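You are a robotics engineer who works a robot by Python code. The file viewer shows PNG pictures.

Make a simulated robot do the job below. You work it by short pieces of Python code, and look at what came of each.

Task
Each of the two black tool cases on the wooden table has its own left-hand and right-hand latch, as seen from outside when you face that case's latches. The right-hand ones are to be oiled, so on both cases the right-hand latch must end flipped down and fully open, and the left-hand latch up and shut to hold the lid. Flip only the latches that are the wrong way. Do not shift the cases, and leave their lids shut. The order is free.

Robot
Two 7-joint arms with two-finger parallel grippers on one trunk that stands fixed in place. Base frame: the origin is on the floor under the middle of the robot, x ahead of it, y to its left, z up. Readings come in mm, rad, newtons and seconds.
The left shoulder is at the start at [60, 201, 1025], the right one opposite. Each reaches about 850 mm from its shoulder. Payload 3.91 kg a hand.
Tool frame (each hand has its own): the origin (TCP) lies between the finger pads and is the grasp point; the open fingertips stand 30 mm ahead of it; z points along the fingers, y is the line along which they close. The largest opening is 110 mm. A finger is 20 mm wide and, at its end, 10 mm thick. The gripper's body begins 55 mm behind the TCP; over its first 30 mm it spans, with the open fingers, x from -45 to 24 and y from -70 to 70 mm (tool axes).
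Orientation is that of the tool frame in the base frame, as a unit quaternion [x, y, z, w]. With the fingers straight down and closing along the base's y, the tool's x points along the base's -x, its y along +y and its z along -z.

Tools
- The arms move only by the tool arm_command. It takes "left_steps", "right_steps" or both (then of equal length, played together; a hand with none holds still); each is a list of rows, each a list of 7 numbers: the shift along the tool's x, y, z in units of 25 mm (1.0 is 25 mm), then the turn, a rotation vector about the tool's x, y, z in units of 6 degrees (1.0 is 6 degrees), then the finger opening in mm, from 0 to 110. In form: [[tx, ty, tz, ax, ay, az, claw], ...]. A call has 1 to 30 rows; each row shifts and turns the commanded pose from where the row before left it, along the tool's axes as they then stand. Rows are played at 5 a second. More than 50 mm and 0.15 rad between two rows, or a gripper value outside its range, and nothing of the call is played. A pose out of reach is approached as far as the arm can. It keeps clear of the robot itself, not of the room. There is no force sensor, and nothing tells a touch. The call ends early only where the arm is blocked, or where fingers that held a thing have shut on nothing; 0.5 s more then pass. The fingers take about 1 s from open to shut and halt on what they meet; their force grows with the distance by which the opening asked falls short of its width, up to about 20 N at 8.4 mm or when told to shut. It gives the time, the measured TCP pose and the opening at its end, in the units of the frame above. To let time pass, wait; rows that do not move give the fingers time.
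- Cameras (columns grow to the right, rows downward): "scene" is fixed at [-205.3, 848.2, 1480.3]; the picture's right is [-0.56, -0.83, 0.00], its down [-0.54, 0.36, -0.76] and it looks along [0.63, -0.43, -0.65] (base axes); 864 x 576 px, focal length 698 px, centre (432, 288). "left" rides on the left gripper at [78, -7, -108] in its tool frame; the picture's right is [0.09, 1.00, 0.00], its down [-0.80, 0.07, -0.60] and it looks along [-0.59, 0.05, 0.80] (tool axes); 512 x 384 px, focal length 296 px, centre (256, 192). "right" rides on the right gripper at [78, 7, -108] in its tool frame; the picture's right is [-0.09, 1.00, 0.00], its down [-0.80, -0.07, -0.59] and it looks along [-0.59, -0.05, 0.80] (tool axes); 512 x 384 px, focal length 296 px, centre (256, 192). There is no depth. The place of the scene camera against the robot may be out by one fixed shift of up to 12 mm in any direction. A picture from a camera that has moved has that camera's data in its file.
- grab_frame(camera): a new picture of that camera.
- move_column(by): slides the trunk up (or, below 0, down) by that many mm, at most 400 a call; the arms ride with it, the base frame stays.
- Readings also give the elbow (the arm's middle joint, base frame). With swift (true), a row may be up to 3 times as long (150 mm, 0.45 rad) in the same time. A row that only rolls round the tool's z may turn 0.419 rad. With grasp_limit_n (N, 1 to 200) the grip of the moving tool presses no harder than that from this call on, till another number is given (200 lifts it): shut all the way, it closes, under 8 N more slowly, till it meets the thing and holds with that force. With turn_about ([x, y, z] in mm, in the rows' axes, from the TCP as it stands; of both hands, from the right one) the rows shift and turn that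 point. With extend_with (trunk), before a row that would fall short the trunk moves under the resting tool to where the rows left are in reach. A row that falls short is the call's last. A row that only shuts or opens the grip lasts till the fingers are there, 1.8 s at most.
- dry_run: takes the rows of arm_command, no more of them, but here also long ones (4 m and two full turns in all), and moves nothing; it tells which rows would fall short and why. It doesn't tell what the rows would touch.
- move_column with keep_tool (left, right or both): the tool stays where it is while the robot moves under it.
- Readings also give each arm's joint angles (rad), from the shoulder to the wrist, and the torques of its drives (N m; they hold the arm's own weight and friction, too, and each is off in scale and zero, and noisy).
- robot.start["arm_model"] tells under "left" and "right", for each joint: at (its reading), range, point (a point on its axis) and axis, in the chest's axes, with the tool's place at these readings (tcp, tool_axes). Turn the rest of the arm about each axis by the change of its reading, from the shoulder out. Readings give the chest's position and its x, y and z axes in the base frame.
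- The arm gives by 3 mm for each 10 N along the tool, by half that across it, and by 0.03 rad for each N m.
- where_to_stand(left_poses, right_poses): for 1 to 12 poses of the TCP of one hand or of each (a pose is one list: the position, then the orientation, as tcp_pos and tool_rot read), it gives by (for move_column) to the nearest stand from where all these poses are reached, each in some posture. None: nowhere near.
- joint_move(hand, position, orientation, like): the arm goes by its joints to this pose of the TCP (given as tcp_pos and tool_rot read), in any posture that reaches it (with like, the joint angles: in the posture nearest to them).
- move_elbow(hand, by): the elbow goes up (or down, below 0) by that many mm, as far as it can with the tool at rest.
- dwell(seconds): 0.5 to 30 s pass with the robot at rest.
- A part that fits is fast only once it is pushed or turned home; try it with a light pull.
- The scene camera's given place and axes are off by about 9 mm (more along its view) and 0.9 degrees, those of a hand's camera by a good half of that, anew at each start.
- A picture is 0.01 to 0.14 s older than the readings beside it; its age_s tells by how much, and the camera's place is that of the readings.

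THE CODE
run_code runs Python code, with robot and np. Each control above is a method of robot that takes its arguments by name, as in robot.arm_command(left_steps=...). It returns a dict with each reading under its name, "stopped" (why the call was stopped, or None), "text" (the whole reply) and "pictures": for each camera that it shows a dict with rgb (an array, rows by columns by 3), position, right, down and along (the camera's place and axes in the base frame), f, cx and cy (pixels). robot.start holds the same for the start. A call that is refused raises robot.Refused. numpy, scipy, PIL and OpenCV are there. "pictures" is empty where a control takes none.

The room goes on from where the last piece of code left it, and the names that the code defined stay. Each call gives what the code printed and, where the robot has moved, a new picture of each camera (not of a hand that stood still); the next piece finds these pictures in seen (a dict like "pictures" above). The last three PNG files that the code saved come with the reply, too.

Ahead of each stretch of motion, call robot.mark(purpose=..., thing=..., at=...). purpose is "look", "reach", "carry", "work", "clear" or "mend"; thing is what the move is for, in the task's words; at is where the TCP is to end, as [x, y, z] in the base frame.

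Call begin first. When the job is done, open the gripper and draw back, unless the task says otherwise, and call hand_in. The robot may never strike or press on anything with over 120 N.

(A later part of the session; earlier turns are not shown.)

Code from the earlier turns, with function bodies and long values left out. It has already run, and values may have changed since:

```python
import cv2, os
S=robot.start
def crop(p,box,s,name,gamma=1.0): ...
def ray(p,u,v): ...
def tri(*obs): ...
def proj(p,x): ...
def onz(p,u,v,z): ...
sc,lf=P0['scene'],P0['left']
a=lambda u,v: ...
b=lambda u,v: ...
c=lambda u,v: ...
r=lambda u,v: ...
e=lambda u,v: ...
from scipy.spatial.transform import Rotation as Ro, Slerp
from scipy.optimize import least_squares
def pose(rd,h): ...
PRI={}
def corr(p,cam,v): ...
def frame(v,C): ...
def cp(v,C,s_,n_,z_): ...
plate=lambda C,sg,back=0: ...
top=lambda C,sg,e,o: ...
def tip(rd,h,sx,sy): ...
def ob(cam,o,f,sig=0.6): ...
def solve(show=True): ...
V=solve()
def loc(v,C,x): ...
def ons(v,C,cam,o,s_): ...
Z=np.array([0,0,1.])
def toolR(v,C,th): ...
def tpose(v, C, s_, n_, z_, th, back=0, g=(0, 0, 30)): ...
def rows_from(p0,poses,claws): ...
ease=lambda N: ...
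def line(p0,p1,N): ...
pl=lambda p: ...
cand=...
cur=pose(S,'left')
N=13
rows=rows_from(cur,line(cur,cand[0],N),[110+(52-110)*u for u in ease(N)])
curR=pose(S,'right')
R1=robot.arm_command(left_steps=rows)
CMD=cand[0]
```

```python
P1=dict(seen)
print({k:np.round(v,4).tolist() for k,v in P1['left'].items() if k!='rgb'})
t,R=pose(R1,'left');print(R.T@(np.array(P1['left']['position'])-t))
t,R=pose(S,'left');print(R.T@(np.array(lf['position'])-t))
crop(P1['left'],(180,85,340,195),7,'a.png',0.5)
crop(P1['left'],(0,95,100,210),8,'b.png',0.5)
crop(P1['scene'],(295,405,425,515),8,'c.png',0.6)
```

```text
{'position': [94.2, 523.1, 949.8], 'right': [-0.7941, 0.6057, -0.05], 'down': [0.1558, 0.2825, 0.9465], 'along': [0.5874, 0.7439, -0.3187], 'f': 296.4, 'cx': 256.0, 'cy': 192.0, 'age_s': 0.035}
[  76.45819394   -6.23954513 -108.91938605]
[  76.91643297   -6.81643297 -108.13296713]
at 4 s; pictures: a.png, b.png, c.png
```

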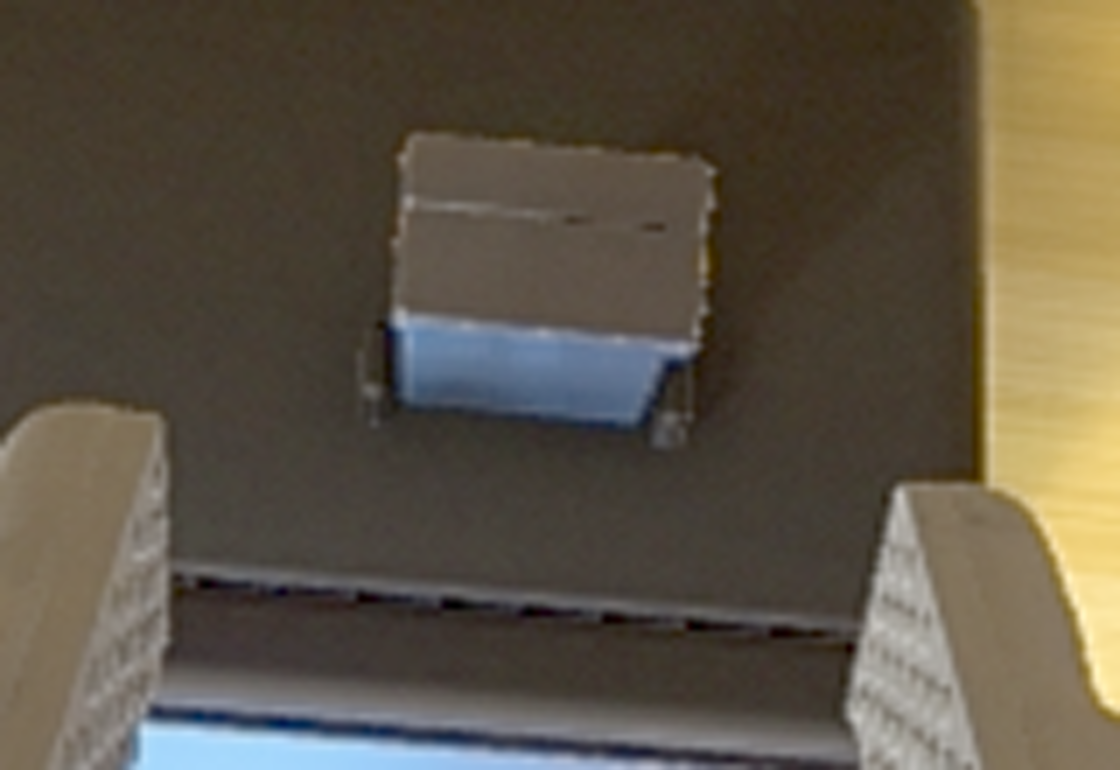

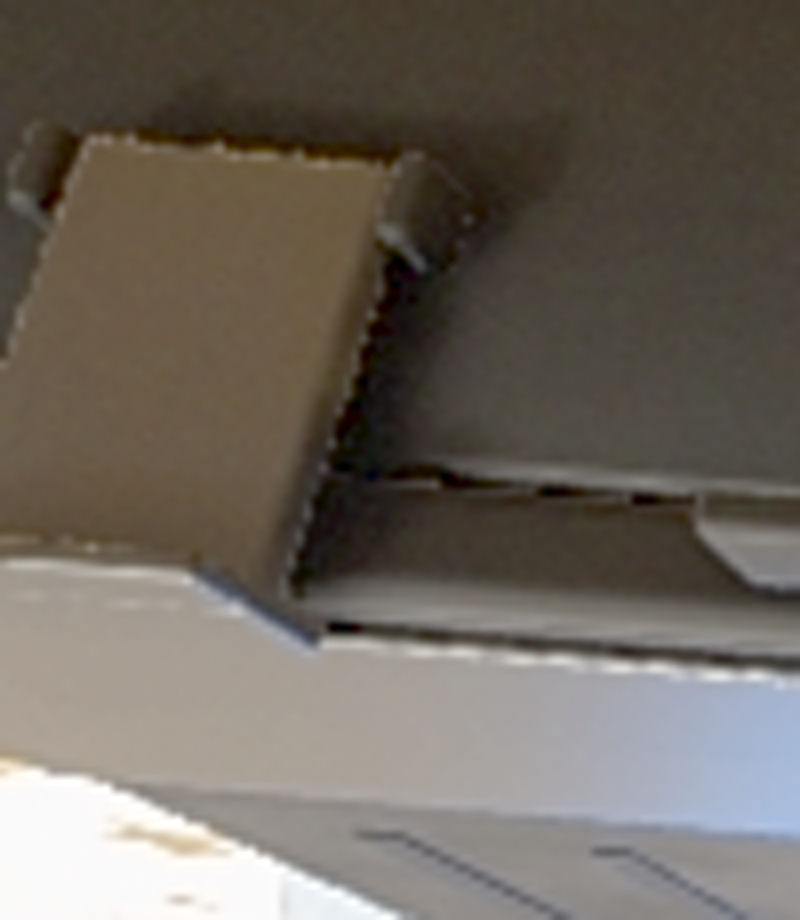

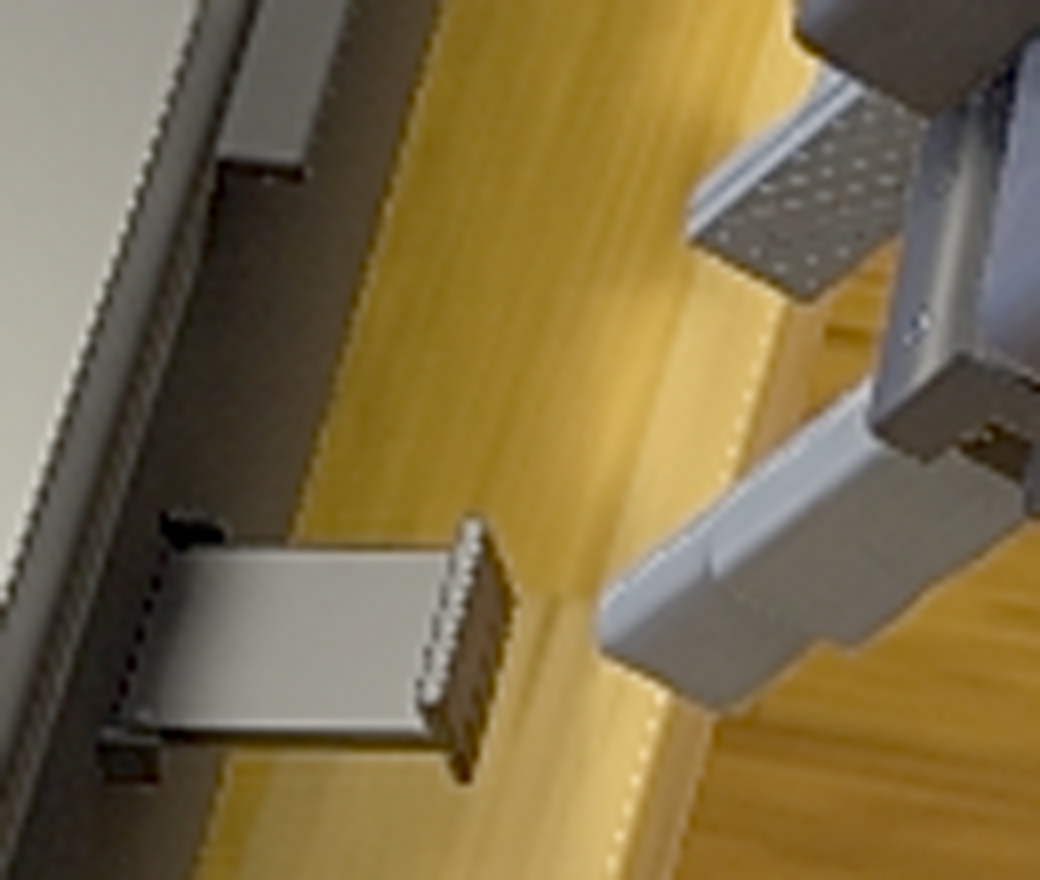

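```python
l1,s1=P1['left'],P1['scene']
a1=lambda u,v:(l1,180+u/7,85+v/7); b1=lambda u,v:(l1,u/8,95+v/8); c1=lambda u,v:(s1,295+u/8,405+v/8)
PRI.update(Ahn=(10,3),Ahz=(-43,5),ALphi=(1.4,1),Abn=(10,5))
def swing(v,C,n_,z_,phi):
    dn,dz=n_-v[C+'hn'],z_-v[C+'hz'];c_,s_=np.cos(phi),np.sin(phi)
    return v[C+'hn']+dn*c_+dz*s_, v[C+'hz']-dn*s_+dz*c_
topr=lambda C,sg,e,o,k:(lambda v:cp(v,C,sg*v[C+'S']+e*v[C+'w'],*swing(v,C,v[C+('no' if o else 'ni')],v[C+'t'],v[k])))
ob('left',a1(408,133),topr('A',-1,1,1,'ALphi'));ob('left',a1(716,159),topr('A',-1,-1,1,'ALphi'))
ob('left',a1(392,315),topr('A',-1,1,0,'ALphi'));ob('left',a1(699,347),topr('A',-1,-1,0,'ALphi'))
ob('scene',c1(516,597),topr('A',-1,1,1,'ALphi'));ob('scene',c1(471,782),topr('A',-1,-1,1,'ALphi'))
ob('scene',c1(483,517),topr('A',-1,1,0,'ALphi'));ob('scene',c1(438,704),topr('A',-1,-1,0,'ALphi'))
ob('left',b1(195,573),top('A',1,-1,1));ob('left',b1(318,650),top('A',1,-1,0))
blk=lambda sg:(lambda v:cp(v,'A',sg*v['AS']-v['Aw']-4.5,v['Abn'],v['Ahz']))
ob('left',b1(432,212),blk(1),1);ob('scene',(sc,325+278/12,320+680/12),blk(1),1);ob('scene',c1(131,761),blk(-1),1)
ob('scene',c1(690,241),tip(R1,'left',-1,-1),1);ob('scene',c1(806,304),tip(R1,'left',1,-1),1)
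ob('left',a1(162,413),tip(R1,'left',1,-1),1.5);ob('left',a1(170,645),tip(R1,'left',-1,-1),1.5)
ob('left',a1(897,484),tip(R1,'left',1,1),1.5);ob('left',a1(846,708),tip(R1,'left',-1,1),1.5)
V=solve()
print('plate outer face bottom',ons(V,'A','left',b1(395,165),V['AS']-V['Aw']),'plate outer',ons(V,'A','left',b1(262,560),V['AS']-V['Aw']),'plate inner',ons(V,'A','left',b1(293,570),V['AS']-V['Aw']))
print('handle',ons(V,'A','left',b1(697,520),40),ons(V,'A','scene',c1(305,165),-40),ons(V,'A','scene',c1(220,158),-40))
print('lid corner',ons(V,'A','scene',a(135,952),-V['AW']-5))
```

```text
scenep0=1.5±2.9, scener0=0.006±0.003, scenep1=-0.2±2.9, scener1=0.007±0.003, scenep2=10.4±1.9, scener2=-0.008±0.002, leftp0=0.5±0.6, leftr0=-0.004±0.004, leftp1=-7.3±0.7, leftr1=0.000±0.003, leftp2=2.7±0.5, leftr2=-0.009±0.002, rightp0=0.5±1.1, rightr0=-0.004±0.006, rightp1=5.7±1.2, rightr1=0.003±0.005, rightp2=3.0±1.3, rightr2=-0.000±0.005, Ax=306.8±0.7, Ay=641.4±0.7, Az=865.9±0.8, Ah=-0.724±0.003, AW=143.7±0.5, AD=59.1±0.7, AS=90.1±0.3, Aw=14.8±0.2, Ano=20.1±0.6, Ani=1.7±0.6, At=1.5±0.7, Bx=547.5±1.2, By=347.6±0.9, Bz=920.8±1.2, Bh=-0.574±0.003, BW=119.1±0.9, BD=183.3±1.3, BS=75.0±0.5, Bw=14.3±0.3, Bno=22.8±0.6, Bni=5.0±0.6, Bt=1.6±0.8, Ahn=10.5±0.8, Ahz=-42.4±0.9, ALphi=1.384±0.024, Abn=10.5±0.8
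[0.5, 0.2, 0.3, 0.3, 0.1, 0.3, 0.3, 1.3, 1.0, 0.6, 0.7, 0.4, 0.2, 0.4, 0.6, 0.8, 0.5, 1.0, 2.0, 0.2, 0.5, 0.4, 0.3, 0.4, 0.5, 0.4, 0.2, 0.2, 0.3, 0.1, 0.7, 0.2, 1.1, 0.6, 0.5, 0.7, 0.7, 1.5, 0.4, 0.8, 1.0, 1.1, 2.6, 1.3, 1.1, 1.4, 2.2, 1.5, 2.5, 0.3, 0.8, 0.4, 0.7, 0.2, 0.2, 0.5, 0.3, 0.5, 0.2, 0.6, 0.3, 0.9, 0.6, 0.8, 1.2, 0.3, 1.3, 1.2]
plate outer face bottom [ 75.3  11.6 -46.5] plate outer [75.3 12.4 -3.3] plate inner [75.3  8.1 -4.1]
handle [ 40.    7.4 -12.9] [-40.   20.9  -0.8] [-40.    8.9  -1.3]
lid corner [-148.7    6.1  -12.8]
at 4 s; pictures: none, as the robot has not moved
```

```python
G=(-7,0,21)
def gpose(v,C,sg,phi,th,back=0,gn=2.2,gr=40,g=None,ds=0):
    n_,z_=swing(v,C,v[C+'hn']+gn,v[C+'hz']+gr,np.radians(phi))
    return tpose(v,C,sg*v[C+'S']+ds,n_,z_,th,back,G if g is None else g)
LAST=R1
def go(poses,claws,start=None,**kw):
    global LAST,CMD
    if np.isscalar(claws): claws=[claws]*len(poses)
    rows=rows_from(pose(LAST,'left') if start is None else start,poses,claws)
    LAST=robot.arm_command(left_steps=rows,**kw);CMD=poses[-1]
    t,R=pose(LAST,'left')
    print('t',LAST['time'],'stopped',LAST['stopped'],'open',LAST['left_opening'],'tcp',t,'err(tool)',np.round(R.T@(t-CMD[0]),1),'rot err',np.round(Ro.from_matrix(CMD[1].T@R).as_rotvec(),3),'\n tq',LAST['left_joint torques'],'q',LAST['left_joint angles'])
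    return LAST
def gloc(C,g=None):
    t,R=pose(LAST,'left');return loc(V,C,t+R@np.array(G if g is None else g,float))
phi0=np.degrees(V['ALphi'])
pg=gpose(V,'A',-1,phi0,35)
robot.mark(purpose='reach',thing='left-hand latch of the wide tool case',at=[float(x) for x in pg[0]])
R2=go(line(pose(LAST,'left'),pg,6),52)
print(gloc('A'),loc(V,'A',pg[0]+pg[1]@np.array(G)))
```

```text
t 5.3 stopped None open 52.0 tcp [193.6 651.9 842.6] err(tool) [-1.1  1.7  0.1] rot err [-0.002 -0.003  0.   ] 
 tq [-0.83, -11.72, -1.33, -2.6, 0.3, 0.32, 0.08] q [0.902, 0.405, -0.628, 1.953, 1.724, 0.485, -2.115]
[-91.8  49.2 -36.5] [-90.1  50.2 -37.1]
at 5 s; pictures: scene, left
```

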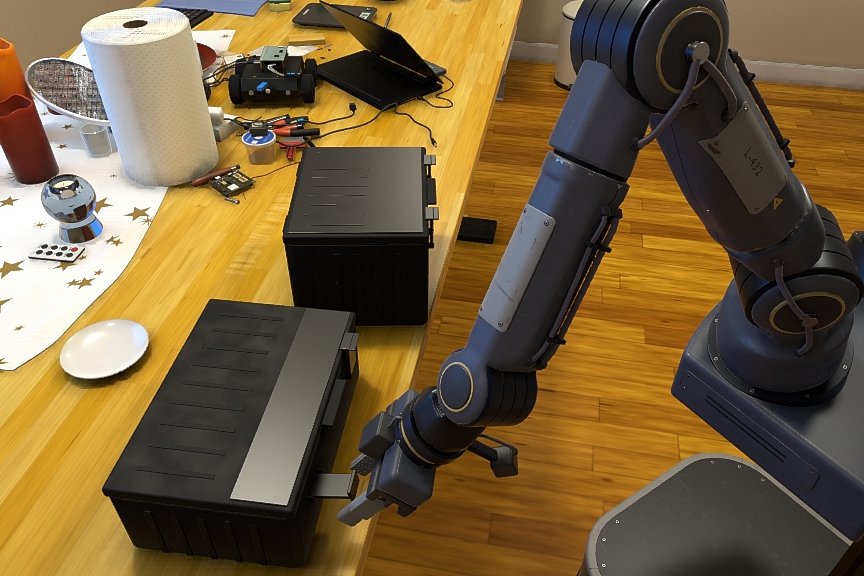

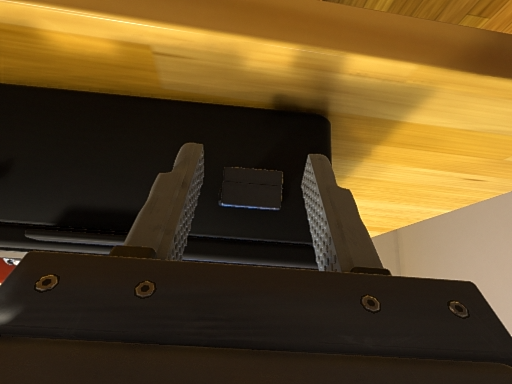

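```python
P2=dict(seen)
crop(P2['left'],(180,125,340,235),7,'a.png',0.5)
crop(P2['scene'],(295,435,405,535),9,'c.png',0.6)
```

```text
at 5 s; pictures: a.png, c.png
```

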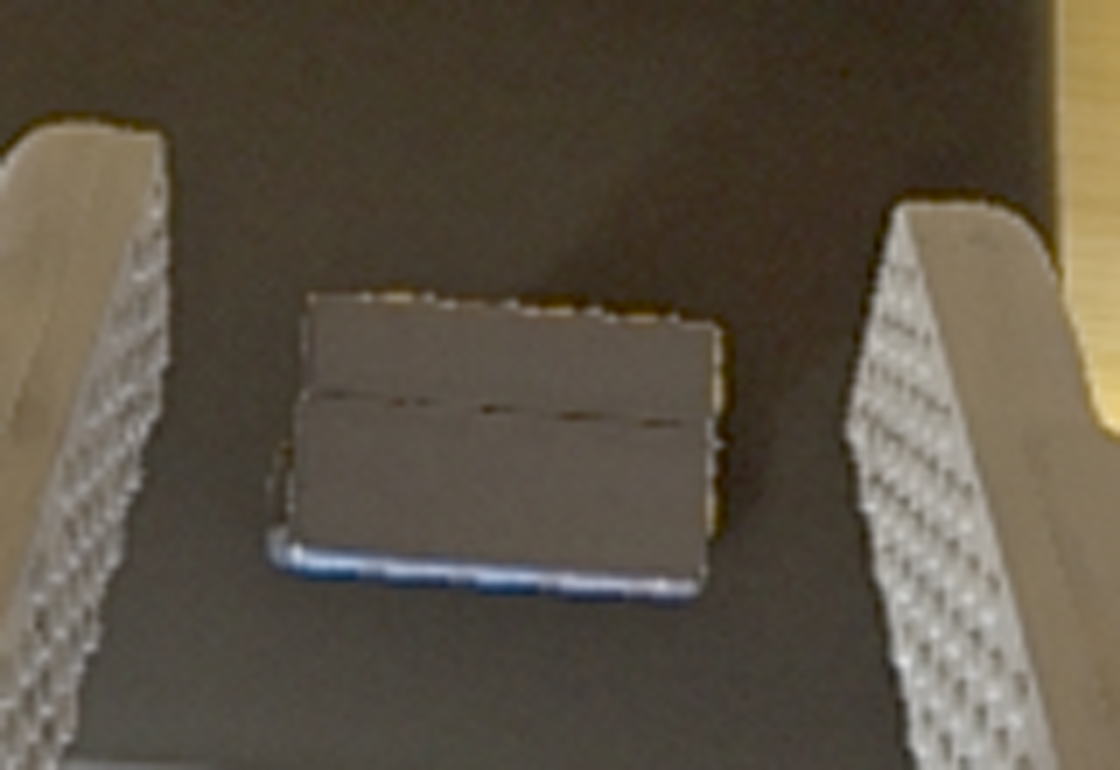

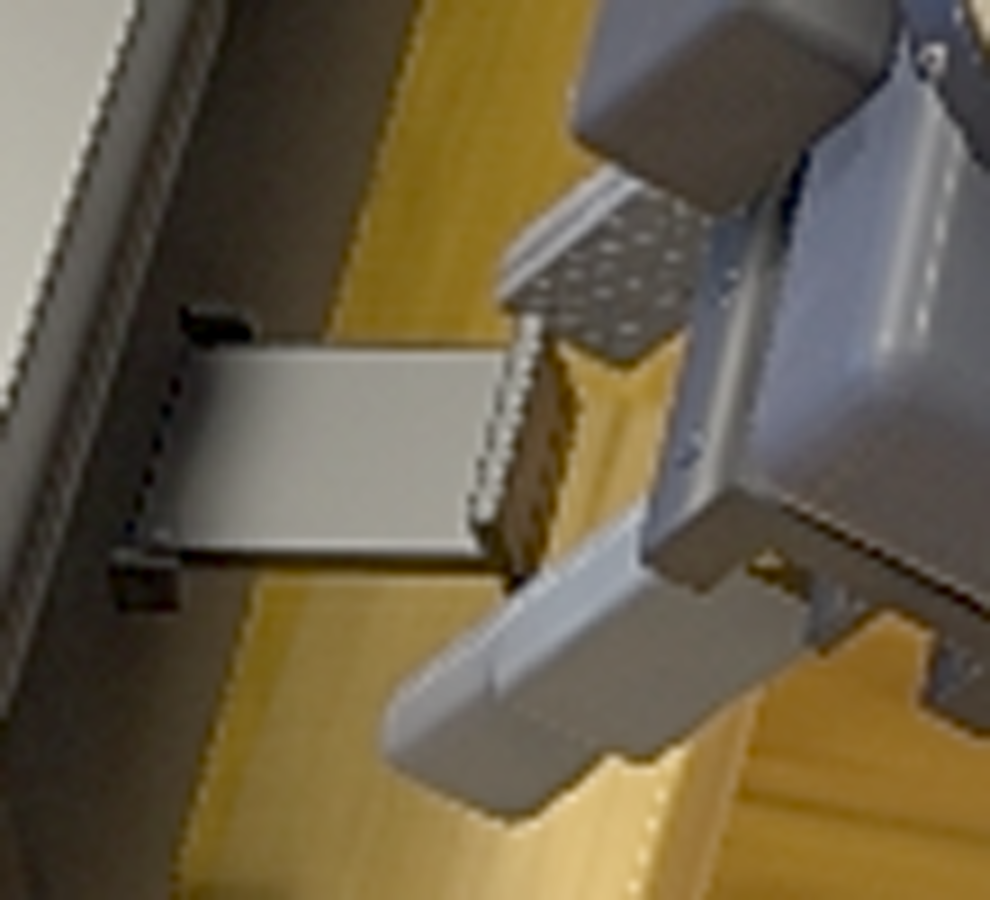

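```python
l2,s2=P2['left'],P2['scene']
a2=lambda u,v:(l2,180+u/7,125+v/7); c2=lambda u,v:(s2,295+u/9,435+v/9)
ob('left',a2(308,295),topr('A',-1,1,1,'ALphi'));ob('left',a2(724,322),topr('A',-1,-1,1,'ALphi'))
ob('left',a2(286,549),topr('A',-1,1,0,'ALphi'));ob('left',a2(705,583),topr('A',-1,-1,0,'ALphi'))
ob('scene',c2(499,300),tip(R2,'left',-1,-1),1);ob('scene',c2(623,370),tip(R2,'left',1,-1),1)
V=solve()
def intool(x):
    t,R=pose(LAST,'left');return np.round(R.T@(np.array(x)-t),1)
for e_ in (1,-1):
    for o_ in (1,0): print(e_,o_,intool(topr('A',-1,e_,o_,'ALphi')(V)))
print(gloc('A'),intool(l2['position']))
```

```text
scenep0=2.5±2.8, scener0=0.004±0.003, scenep1=-1.9±2.9, scener1=0.005±0.003, scenep2=8.1±1.7, scener2=-0.007±0.002, leftp0=-0.1±0.5, leftr0=-0.006±0.003, leftp1=-7.6±0.6, leftr1=0.004±0.002, leftp2=3.1±0.5, leftr2=-0.008±0.002, rightp0=0.3±1.1, rightr0=-0.003±0.006, rightp1=5.8±1.2, rightr1=0.005±0.005, rightp2=2.9±1.3, rightr2=-0.001±0.005, Ax=306.9±0.6, Ay=642.3±0.5, Az=865.6±0.8, Ah=-0.723±0.003, AW=143.9±0.5, AD=59.3±0.7, AS=90.2±0.3, Aw=14.8±0.1, Ano=20.2±0.6, Ani=1.7±0.6, At=1.4±0.7, Bx=547.6±1.2, By=348.4±0.9, Bz=920.7±1.2, Bh=-0.573±0.003, BW=118.8±0.9, BD=183.7±1.3, BS=74.9±0.5, Bw=14.3±0.3, Bno=22.8±0.6, Bni=5.0±0.6, Bt=1.5±0.8, Ahn=10.6±0.8, Ahz=-42.5±0.9, ALphi=1.382±0.024, Abn=10.5±0.8
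[0.5, 0.1, 0.2, 0.3, 0.1, 0.3, 0.3, 1.4, 1.0, 0.6, 0.7, 0.4, 0.1, 0.3, 0.7, 0.8, 0.4, 1.1, 1.8, 0.2, 0.5, 0.4, 0.4, 0.4, 0.5, 0.4, 0.2, 0.2, 0.3, 0.1, 0.8, 0.2, 1.1, 0.7, 0.5, 1.0, 0.5, 1.9, 0.5, 0.8, 1.3, 0.8, 2.7, 1.1, 0.9, 1.4, 2.1, 1.4, 2.7, 0.8, 0.4, 1.0, 1.0, 0.4, 0.1, 0.6, 0.4, 0.5, 0.1, 0.5, 0.3, 0.8, 0.7, 1.1, 1.1, 0.3, 1.2, 1.1, 0.5, 0.8, 0.2, 0.3, 1.2, 1.1]
1 1 [  1.9 -16.   23.9]
1 0 [-11.4 -15.9  11.1]
-1 1 [ 1.9 13.7 23.9]
-1 0 [-11.4  13.7  11.1]
[-91.4  50.  -36.2] [  77.2   -6.6 -109. ]
at 5 s; pictures: none, as the robot has not moved
```

```python
pg=gpose(V,'A',-1,phi0,35)
thf=lambda phi:5+30*max(phi,0)/phi0
pend=gpose(V,'A',-1,0,5)
robot.mark(purpose='work',thing='left-hand latch of the wide tool case',at=[float(x) for x in pend[0]])
go([pg],0,start=pg,grasp_limit_n=8)
if 24<LAST['left_opening']<33:
    ph=[phi0+(22-phi0)*u for u in ease(9)]
    go([gpose(V,'A',-1,p_,thf(p_)) for p_ in ph],0,start=pg)
    print(gloc('A'),loc(V,'A',CMD[0]+CMD[1]@np.array(G)))
def look(sbox=(295,420,405,530)):
    L=robot.grab_frame(camera='left')['pictures']['left'];Sx=robot.grab_frame(camera='scene')['pictures']['scene']
    crop(L,(180,95,340,235),6,'a.png',0.5);crop(Sx,sbox,8,'c.png',0.6);return L,Sx
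l3,s3=look()
```

```text
t 7.1 stopped None open 30.2 tcp [193.9 652.2 842.8] err(tool) [-1.3  1.1 -0.6] rot err [ 0.    -0.     0.003] 
 tq [-0.66, -10.94, -1.47, -1.82, 0.06, 0.2, 0.04] q [0.902, 0.403, -0.628, 1.953, 1.726, 0.483, -2.117]
t 9.2 stopped None open 30.2 tcp [213.  672.9 880.4] err(tool) [-0.6  0.5 -2.1] rot err [-0.     0.01   0.006] 
 tq [-2.47, -12.62, -2.96, -5.43, 0.57, -0.39, 0.2] q [0.578, 0.52, -0.988, 1.592, 0.707, 0.78, -0.96]
[-90.6  27.7  -4.2] [-90.2  27.7  -6.3]
at 9 s; pictures: scene, left, a.png, c.png
```

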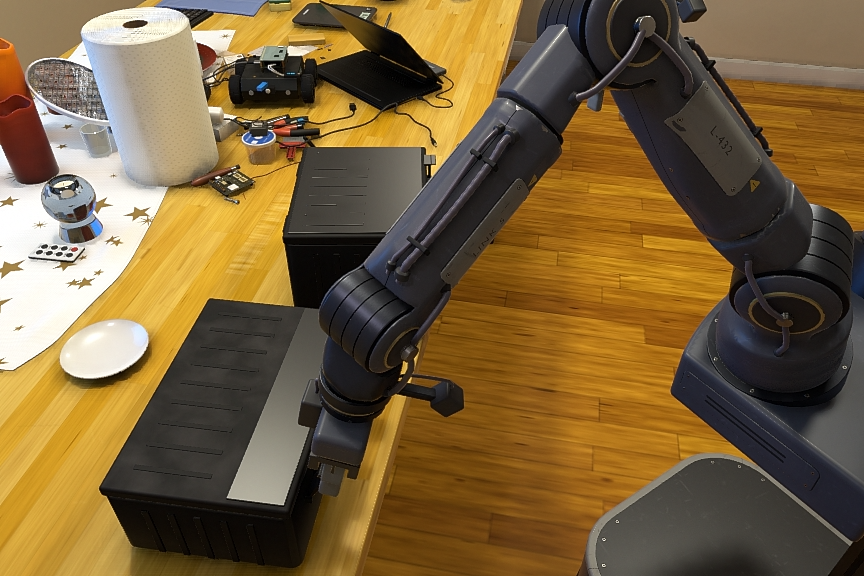

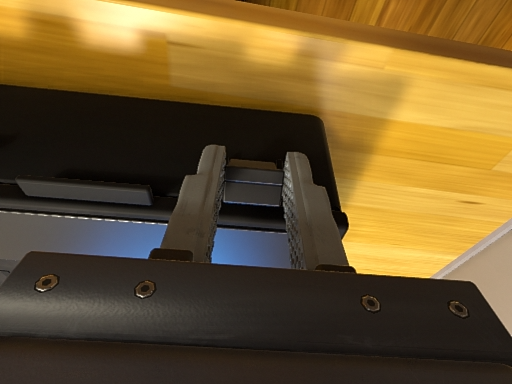

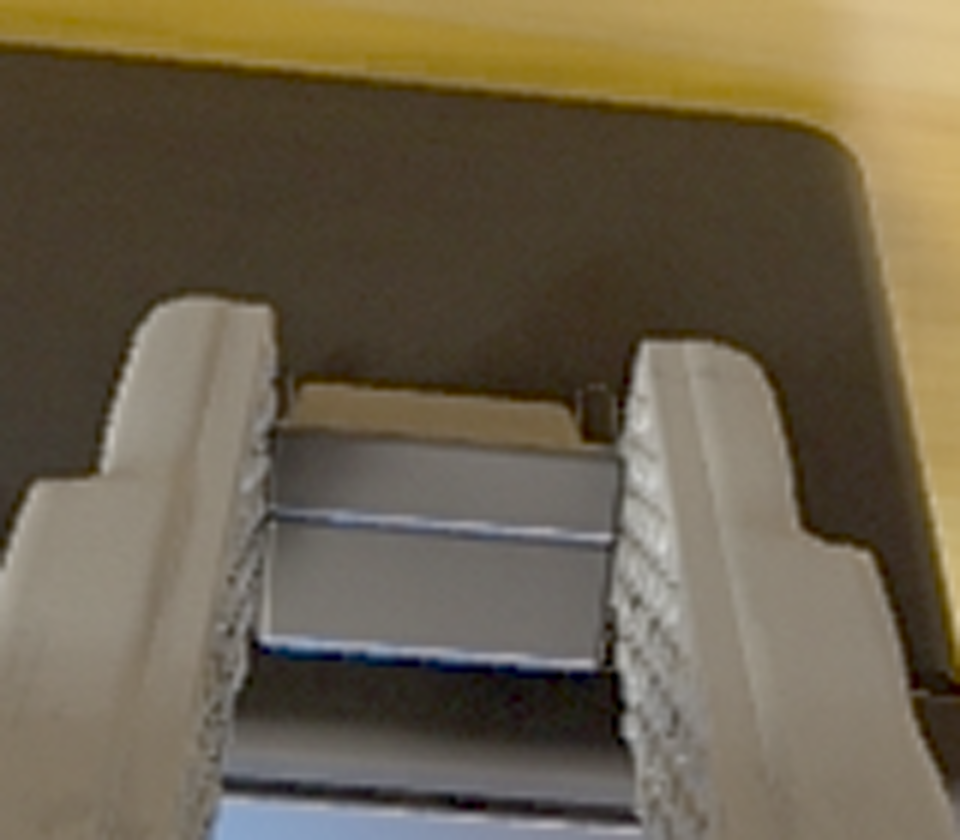

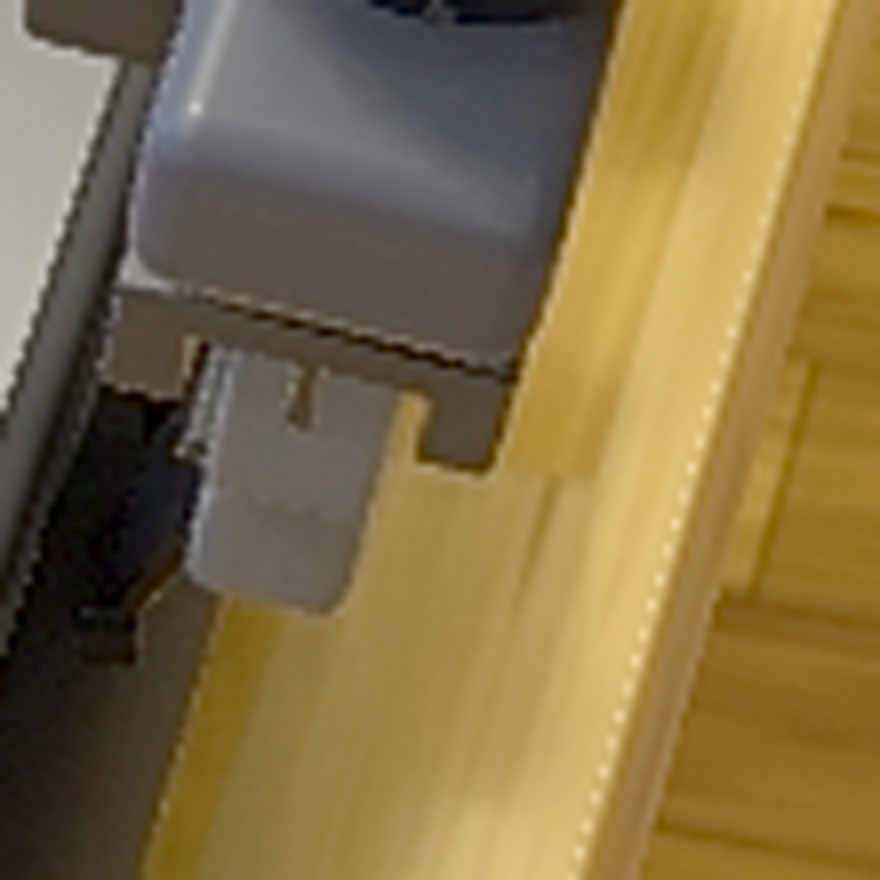

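```python
from scipy.ndimage import map_coordinates, gaussian_filter
def projN(p,X):
    q=X-np.array(p['position']);z=q@np.array(p['along'])
    return p['cx']+p['f']*(q@np.array(p['right']))/z,p['cy']+p['f']*(q@np.array(p['down']))/z
def gray(p,sg=1.0): return gaussian_filter(np.sqrt(p['rgb'].astype(float).mean(2)),sg)
def shift(C,pic,regions,v=None):
    v=v or V0;o,s,n=frame(v,C);cam=corr(sc,'scene',v)
    pts=np.concatenate([np.stack(np.meshgrid(np.arange(a_,b_,1.5),np.arange(c_,d_,1.5)),-1).reshape(-1,2) for a_,b_,c_,d_ in regions])
    def samp(g,x):
        c_,s_=np.cos(x[2]/150),np.sin(x[2]/150)
        ss=pts[:,0]*c_+pts[:,1]*s_+x[0];nn=-pts[:,0]*s_+pts[:,1]*c_+x[1]
        u,w=projN(cam,o+ss[:,None]*s+nn[:,None]*n);return map_coordinates(g,[w-.5,u-.5],order=1)
    x=np.zeros(3)
    for sg in (3,1):
        g0,g1=gray(sc,sg),gray(pic,sg);ref=samp(g0,np.zeros(3))
        def res(x):
            y=samp(g1,x);k=np.polyfit(y,ref,1);return np.polyval(k,y)-ref
        x=least_squares(lambda y:res(y-100),x+100,diff_step=1e-3,loss='cauchy',f_scale=0.3).x-100
    return x[0],x[1],x[2]/150   # ds, dn, heading change (ccw)
V0=dict(V)
regA=[(-146,-100,-185,4),(-146,155,-190,-50),(130,155,-180,-50)]
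print(shift('A',s2,regA),shift('A',s3,regA))
def moved(C,sh):
    o,s,n=frame(V0,C);o=o+s*sh[0]+n*sh[1];V[C+'x'],V[C+'y'],V[C+'h']=o[0],o[1],V0[C+'h']+sh[2]
moved('A',shift('A',s3,regA))
print(gloc('A'))
a3=lambda u,v:(l3,180+u/6,95+v/6)
for nm,u,w,e_ in [('lip',277,433,1),('lip',621,459,-1),('hook',258,638,1),('hook',600,667,-1)]:
    print(nm,(180+u/6,95+w/6))
    for ph in (20,25,30,35):
        V['p']=np.radians(ph);print('  ',ph,np.round(proj(corr(l3,'left',V),topr('A',-1,e_,nm=='lip','p')(V)),1),end='')
    print()
print(proj(corr(l3,'left',V),cp(V,'A',-90,0,0)),a3(410,808)[1:])
```

```text
(np.float64(0.01695228721149533), np.float64(-0.008880165131856188), np.float64(1.8067725659041874e-05)) (np.float64(-0.5031999245313443), np.float64(-2.379743881052235), np.float64(-0.006075804203900172))
[-90.   30.7  -4.2]
lip (226.16666666666666, 167.16666666666669)
   20 [225.7 182.1]   25 [226.2 174.3]   30 [226.8 166.3]   35 [227.4 158.3]
lip (283.5, 171.5)
   20 [285.2 186.8]   25 [286.1 179.2]   30 [286.9 171.3]   35 [287.6 163.4]
hook (223.0, 201.33333333333331)
   20 [224.  213.1]   25 [224.3 207.6]   30 [224.6 201.4]   35 [224.9 194.8]
hook (280.0, 206.16666666666669)
   20 [280.1 217.3]   25 [281.2 211.9]   30 [282.3 205.8]   35 [283.4 199.3]
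[249.31423527 230.22343886] (248.33333333333331, 229.66666666666666)
at 9 s; pictures: none, as the robot has not moved
```

```python
def arc(C,sg,p0,p1,t0,t1,r0,r1,N,**kw):
    return [gpose(V,C,sg,p0+(p1-p0)*u,t0+(t1-t0)*u,gr=r0+(r1-r0)*u,**kw) for u in ease(N)]
st=gpose(V,'A',-1,25.9,thf(22),gr=41.35);print(st[0]-CMD[0])
go(arc('A',-1,25.9,10,thf(22),5,41.35,40,6),0,start=CMD,grasp_limit_n=4)
l4,s4=look((280,420,390,530))
sh=shift('A',s4,regA);print(sh);moved('A',sh);print(gloc('A'))
def table(C,sg,L,angs,box=(180,95),k=6):
    for ph in angs:
        V['p']=np.radians(ph);print(ph,[np.round((proj(corr(L,'left',V),topr(C,sg,e_,o_,'p')(V))-box)*k).tolist() for o_ in (1,0) for e_ in (1,-1)])
table('A',-1,l4,(0,5,10,15,20,25))
```

```text
[-0.6271697   0.43593536 -0.02746945]
t 10.9 stopped None open 30.2 tcp [220.5 684.6 884.2] err(tool) [-0.3  1.9 -1.8] rot err [0.    0.004 0.003] 
 tq [-2.05, -12.44, -2.87, -5.02, 0.45, -0.37, 0.11] q [0.595, 0.621, -1.023, 1.408, 0.623, 0.993, -0.827]
(np.float64(-1.3914741331529825), np.float64(-3.471276034573819), np.float64(-0.011360495800724285))
[-91.1  21.2  -1.8]
0 [[265.0, 566.0], [617.0, 594.0], [259.0, 719.0], [585.0, 744.0]]
5 [[267.0, 523.0], [624.0, 552.0], [260.0, 694.0], [592.0, 719.0]]
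10 [[270.0, 478.0], [630.0, 508.0], [261.0, 665.0], [599.0, 691.0]]
15 [[273.0, 431.0], [636.0, 462.0], [262.0, 631.0], [605.0, 659.0]]
20 [[276.0, 383.0], [641.0, 414.0], [264.0, 595.0], [612.0, 623.0]]
25 [[280.0, 334.0], [646.0, 366.0], [266.0, 555.0], [619.0, 583.0]]
at 11 s; pictures: scene, left, a.png, c.png
```

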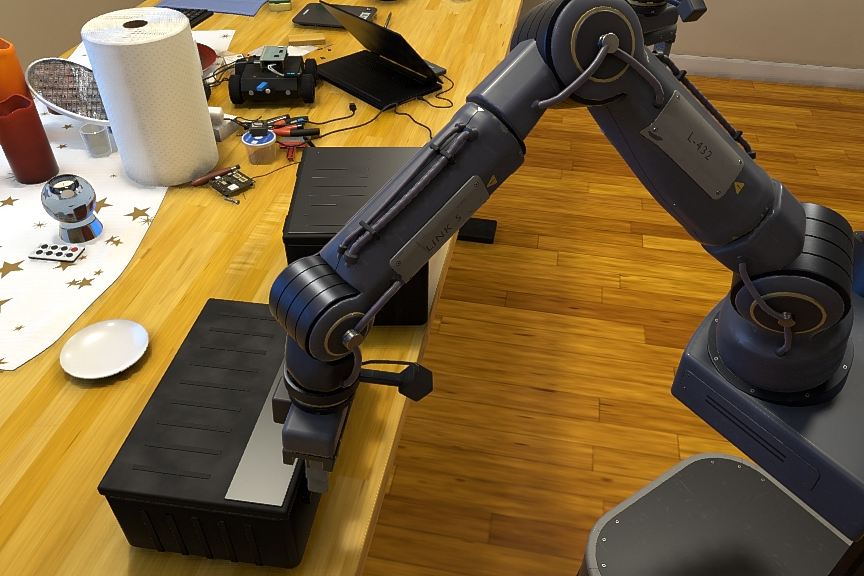

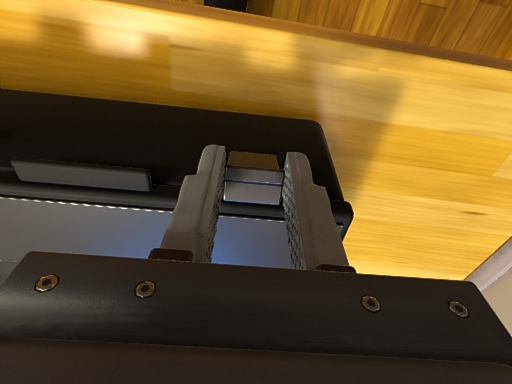

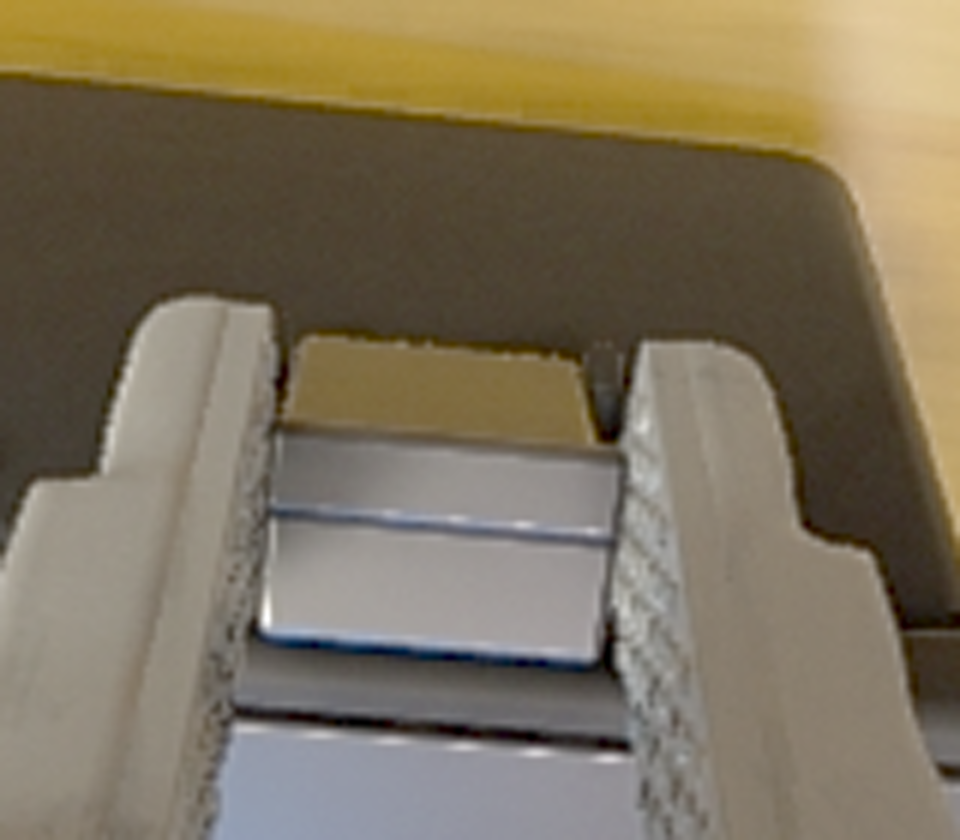

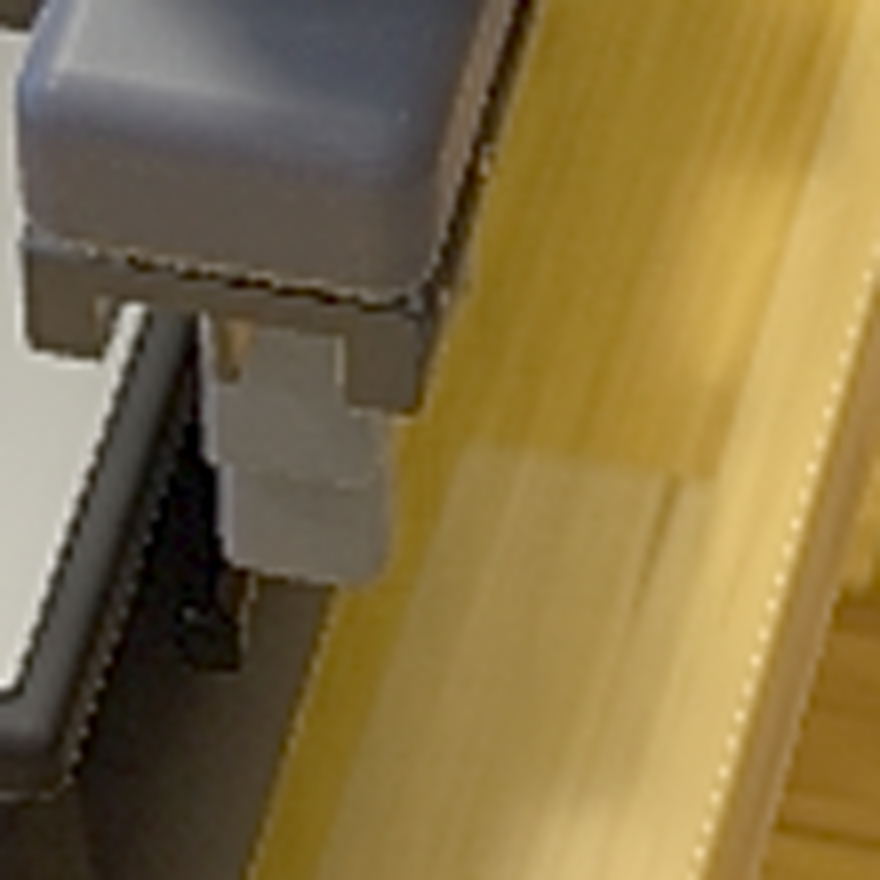

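```python
def rigid(C,p0,dphi,N,us=None):
    o,s,n=frame(V,C);H=cp(V,C,0,V[C+'hn'],V[C+'hz']);ax=np.cross(Z,n)
    out=[]
    for u in (us or ease(N)):
        Q=Ro.from_rotvec(ax*np.radians(dphi)*u).as_matrix();out.append((H+Q@(p0[0]-H),Q@p0[1]))
    return out
cur=pose(LAST,'left')
ps=rigid('A',cur,-15.5,7)
print(robot.dry_run(left_steps=rows_from(cur,ps,[0]*7))['text'],loc(V,'A',ps[-1][0]+ps[-1][1]@np.array(G)))
go(ps,0)
l5,s5=look((270,420,380,530))
regA2=[(-146,-120,-185,-20),(-146,155,-190,-110)]
sh=shift('A',s5,regA2);print(sh,shift('A',s4,regA2));moved('A',sh);print(gloc('A'))
table('A',-1,l5,(-3,0,3,6,10))
```

```text
every row is in reach [-91.1  10.   -0.4]
t 12.4 stopped None open 30.2 tcp [231.3 695.1 886.9] err(tool) [ 1.9 -1.   0.6] rot err [ 0.003 -0.006 -0.001] 
 tq [-2.49, -15.27, -3.9, -4.47, -0.06, -0.24, 0.23] q [0.695, 0.794, -1.023, 1.068, 0.527, 1.375, -0.67]
(np.float64(9.96235802178414), np.float64(-11.462849721257243), np.float64(0.07820952042576484)) (np.float64(-1.3753186972960378), np.float64(-3.3681044841442116), np.float64(-0.011314568608624427))
[-102.7   10.8   -0.6]
-3 [[98.0, 489.0], [462.0, 489.0], [118.0, 680.0], [460.0, 679.0]]
0 [[97.0, 460.0], [462.0, 461.0], [115.0, 660.0], [460.0, 659.0]]
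3 [[96.0, 431.0], [463.0, 432.0], [112.0, 638.0], [461.0, 638.0]]
6 [[95.0, 402.0], [463.0, 403.0], [109.0, 615.0], [461.0, 615.0]]
10 [[94.0, 363.0], [463.0, 364.0], [106.0, 583.0], [461.0, 583.0]]
at 12 s; pictures: scene, left, a.png, c.png
```

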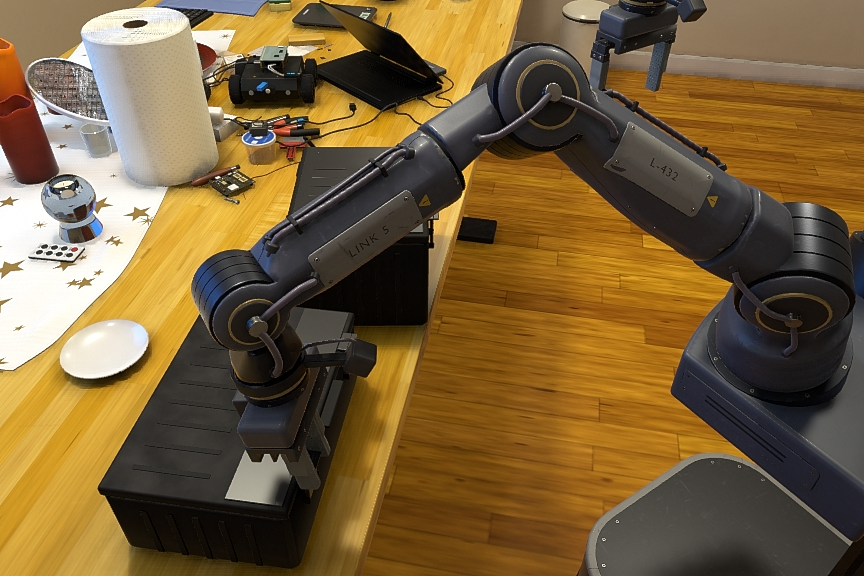

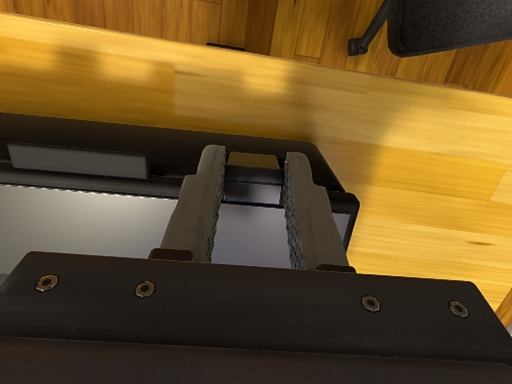

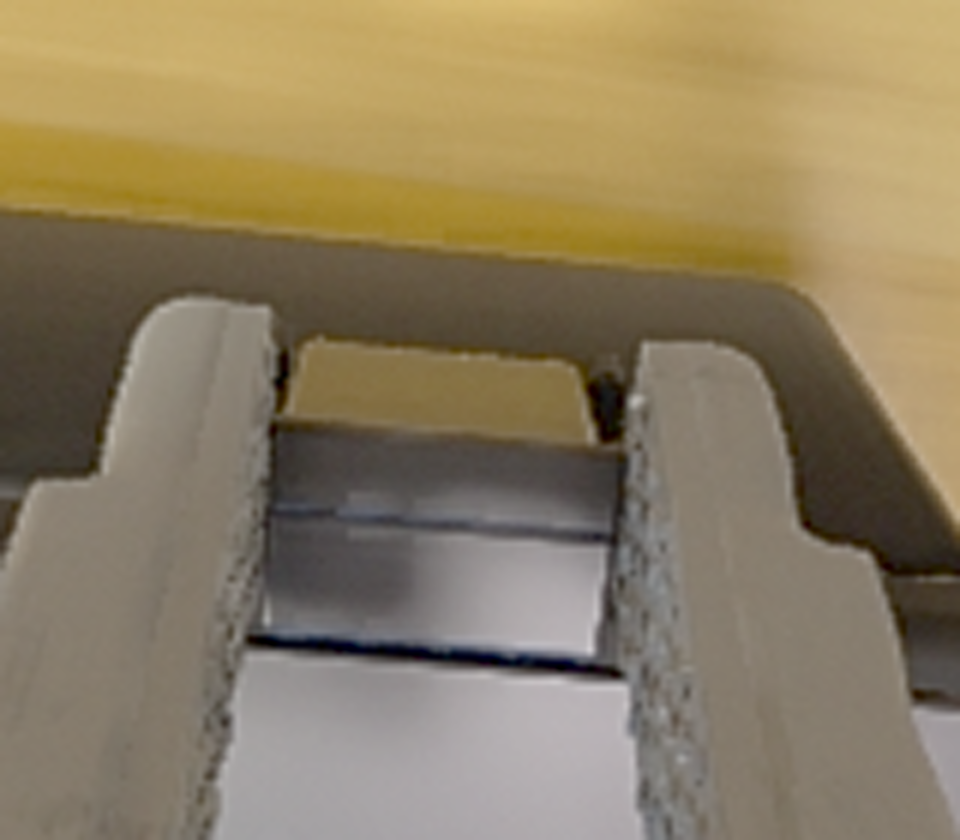

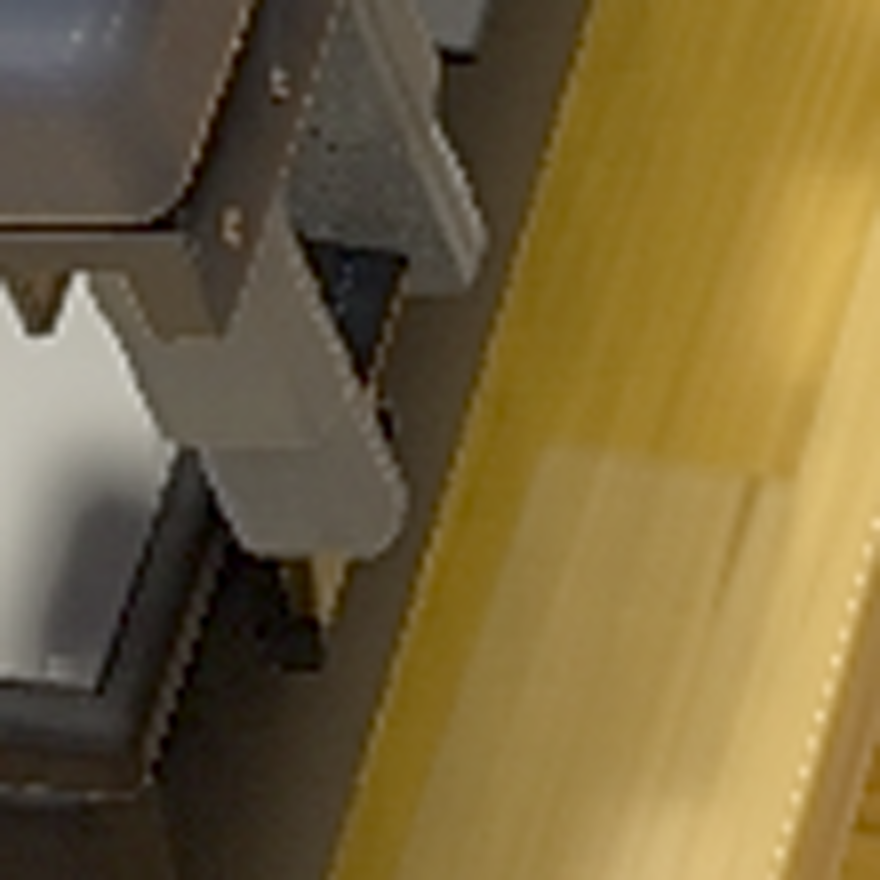

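```python
regA3=[(-150,-118,-190,4),(-146,20,-190,-120)]
print(shift('A',s5,regA3),shift('A',s4,regA3))
shA=shift('A',s4,regA);moved('A',shA);print(gloc('A'),gloc('A',(-10,0,30)),gloc('A',(-10,0,22)))
table('A',-1,l5,(-3,0,3,6,10))
print('plate edge',(proj(corr(l5,'left',V),cp(V,'A',-90,0,0))-[180,95])*6,(proj(corr(l5,'left',V),cp(V,'A',-V['AW'],0,0))))
crop(l5,(130,160,370,240),5,'a.png',0.6)
```

```text
(np.float64(-1.3569715772000706), np.float64(-3.5182368349707644), np.float64(-0.015619154348251148)) (np.float64(-1.325884559534103), np.float64(-3.4270104671691257), np.float64(-0.011271941037123555))
[-90.   11.8  -0.6] [-90.   10.5 -10. ] [-90.1   9.1  -2.2]
-3 [[261.0, 486.0], [621.0, 516.0], [251.0, 676.0], [591.0, 702.0]]
0 [[263.0, 458.0], [624.0, 488.0], [252.0, 656.0], [595.0, 683.0]]
3 [[265.0, 429.0], [627.0, 460.0], [253.0, 635.0], [599.0, 662.0]]
6 [[267.0, 400.0], [630.0, 431.0], [254.0, 612.0], [602.0, 640.0]]
10 [[270.0, 361.0], [634.0, 392.0], [256.0, 580.0], [608.0, 608.0]]
plate edge [419.90857035 678.68059412] [350.35878872 215.84711522]
at 12 s; pictures: a.png
```

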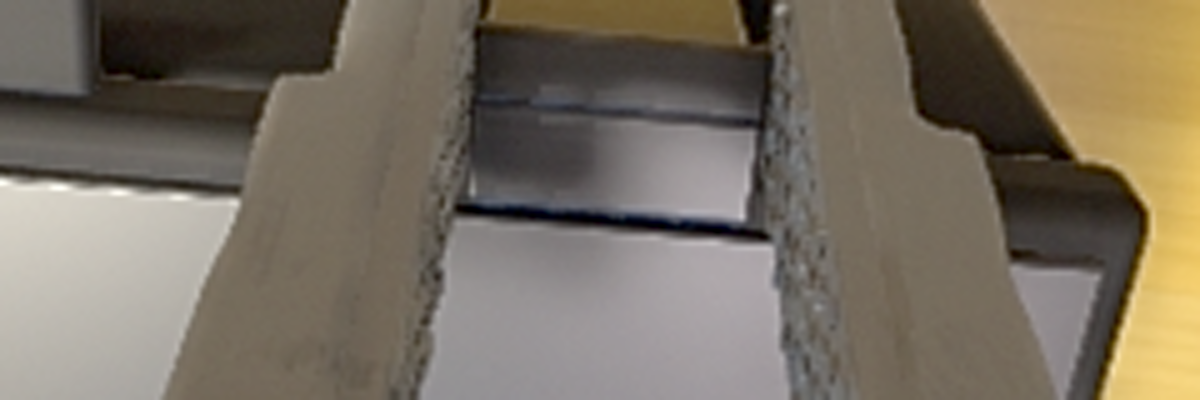

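```python
cur=pose(LAST,'left')
ps=rigid('A',cur,-1.3,2)
go(ps,0)
l6,s6=look((270,420,380,530));os.rename('a.png','b.png')
cur=pose(LAST,'left')
robot.mark(purpose='clear',thing='left-hand latch of the wide tool case',at=[float(x) for x in cur[0]])
go([cur],50)
l7,s7=look((270,420,380,530))
print(shift('A',s7,regA3))
def bez(p0,c1_,c2_,p1,N):
    uu=np.linspace(0,1,400)[:,None];B=(1-uu)**3*p0[0]+3*(1-uu)**2*uu*c1_+3*(1-uu)*uu**2*c2_+uu**3*p1[0]
    L=np.r_[0,np.cumsum(np.linalg.norm(np.diff(B,axis=0),axis=1))];L/=L[-1]
    sl=Slerp([0,1],Ro.from_matrix([p0[1],p1[1]]))
    return [(np.array([np.interp(u,L,B[:,i]) for i in range(3)]),sl(min(u,1)).as_matrix()) for u in ease(N)]
cur=pose(LAST,'left')
pgR=gpose(V,'A',1,0,-8,gr=40.5);hov=gpose(V,'A',1,0,-8,back=30,gr=40.5)
ps=bez(cur,cur[0]+Z*60,hov[0]+Z*30,hov,11)
print([loc(V,'A',p[0]+p[1]@np.array([0,0,30])).tolist() for p in ps])
if LAST['left_opening']>45:
    robot.mark(purpose='reach',thing='right-hand latch of the wide tool case',at=[float(x) for x in pgR[0]])
    go(ps,50)
```

```text
t 12.9 stopped None open 30.2 tcp [232.2 696.9 886.5] err(tool) [-0.6  0.5  0.4] rot err [-0.002  0.001  0.004] 
 tq [-2.82, -15.93, -3.46, -4.73, 0.19, -0.28, 0.17] q [0.709, 0.808, -1.019, 1.035, 0.524, 1.408, -0.66]
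t 13.6 stopped None open 50.1 tcp [233.5 697.5 886.8] err(tool) [-1.2 -0.6 -0.6] rot err [0.004 0.002 0.   ] 
 tq [-3.36, -16.26, -3.97, -4.09, 0.01, 0.13, 0.15] q [0.712, 0.812, -1.019, 1.028, 0.524, 1.412, -0.658]
(np.float64(-0.4731590322958539), np.float64(-5.1940805917061965), np.float64(-0.014579397151190108))
[[-89.6, 17.8, -4.0], [-85.3, 17.7, 7.3], [-71.4, 17.6, 20.5], [-48.8, 17.5, 30.7], [-21.2, 17.4, 37.1], [8.1, 17.2, 40.0], [36.4, 17.1, 39.7], [61.0, 17.0, 36.7], [79.5, 16.9, 31.1], [89.1, 16.9, 23.8], [90.2, 16.8, 19.8]]
t 16.1 stopped None open 50.0 tcp [367.2 578.  914.6] err(tool) [-1.9  1.   0.2] rot err [-0.     0.    -0.006] 
 tq [-4.11, -13.08, -3.47, -4.03, -0.01, 0.13, 0.04] q [0.195, 0.738, -1.112, 1.29, 0.476, 1.288, -0.351]
at 16 s; pictures: scene, left, b.png, a.png, c.png
```

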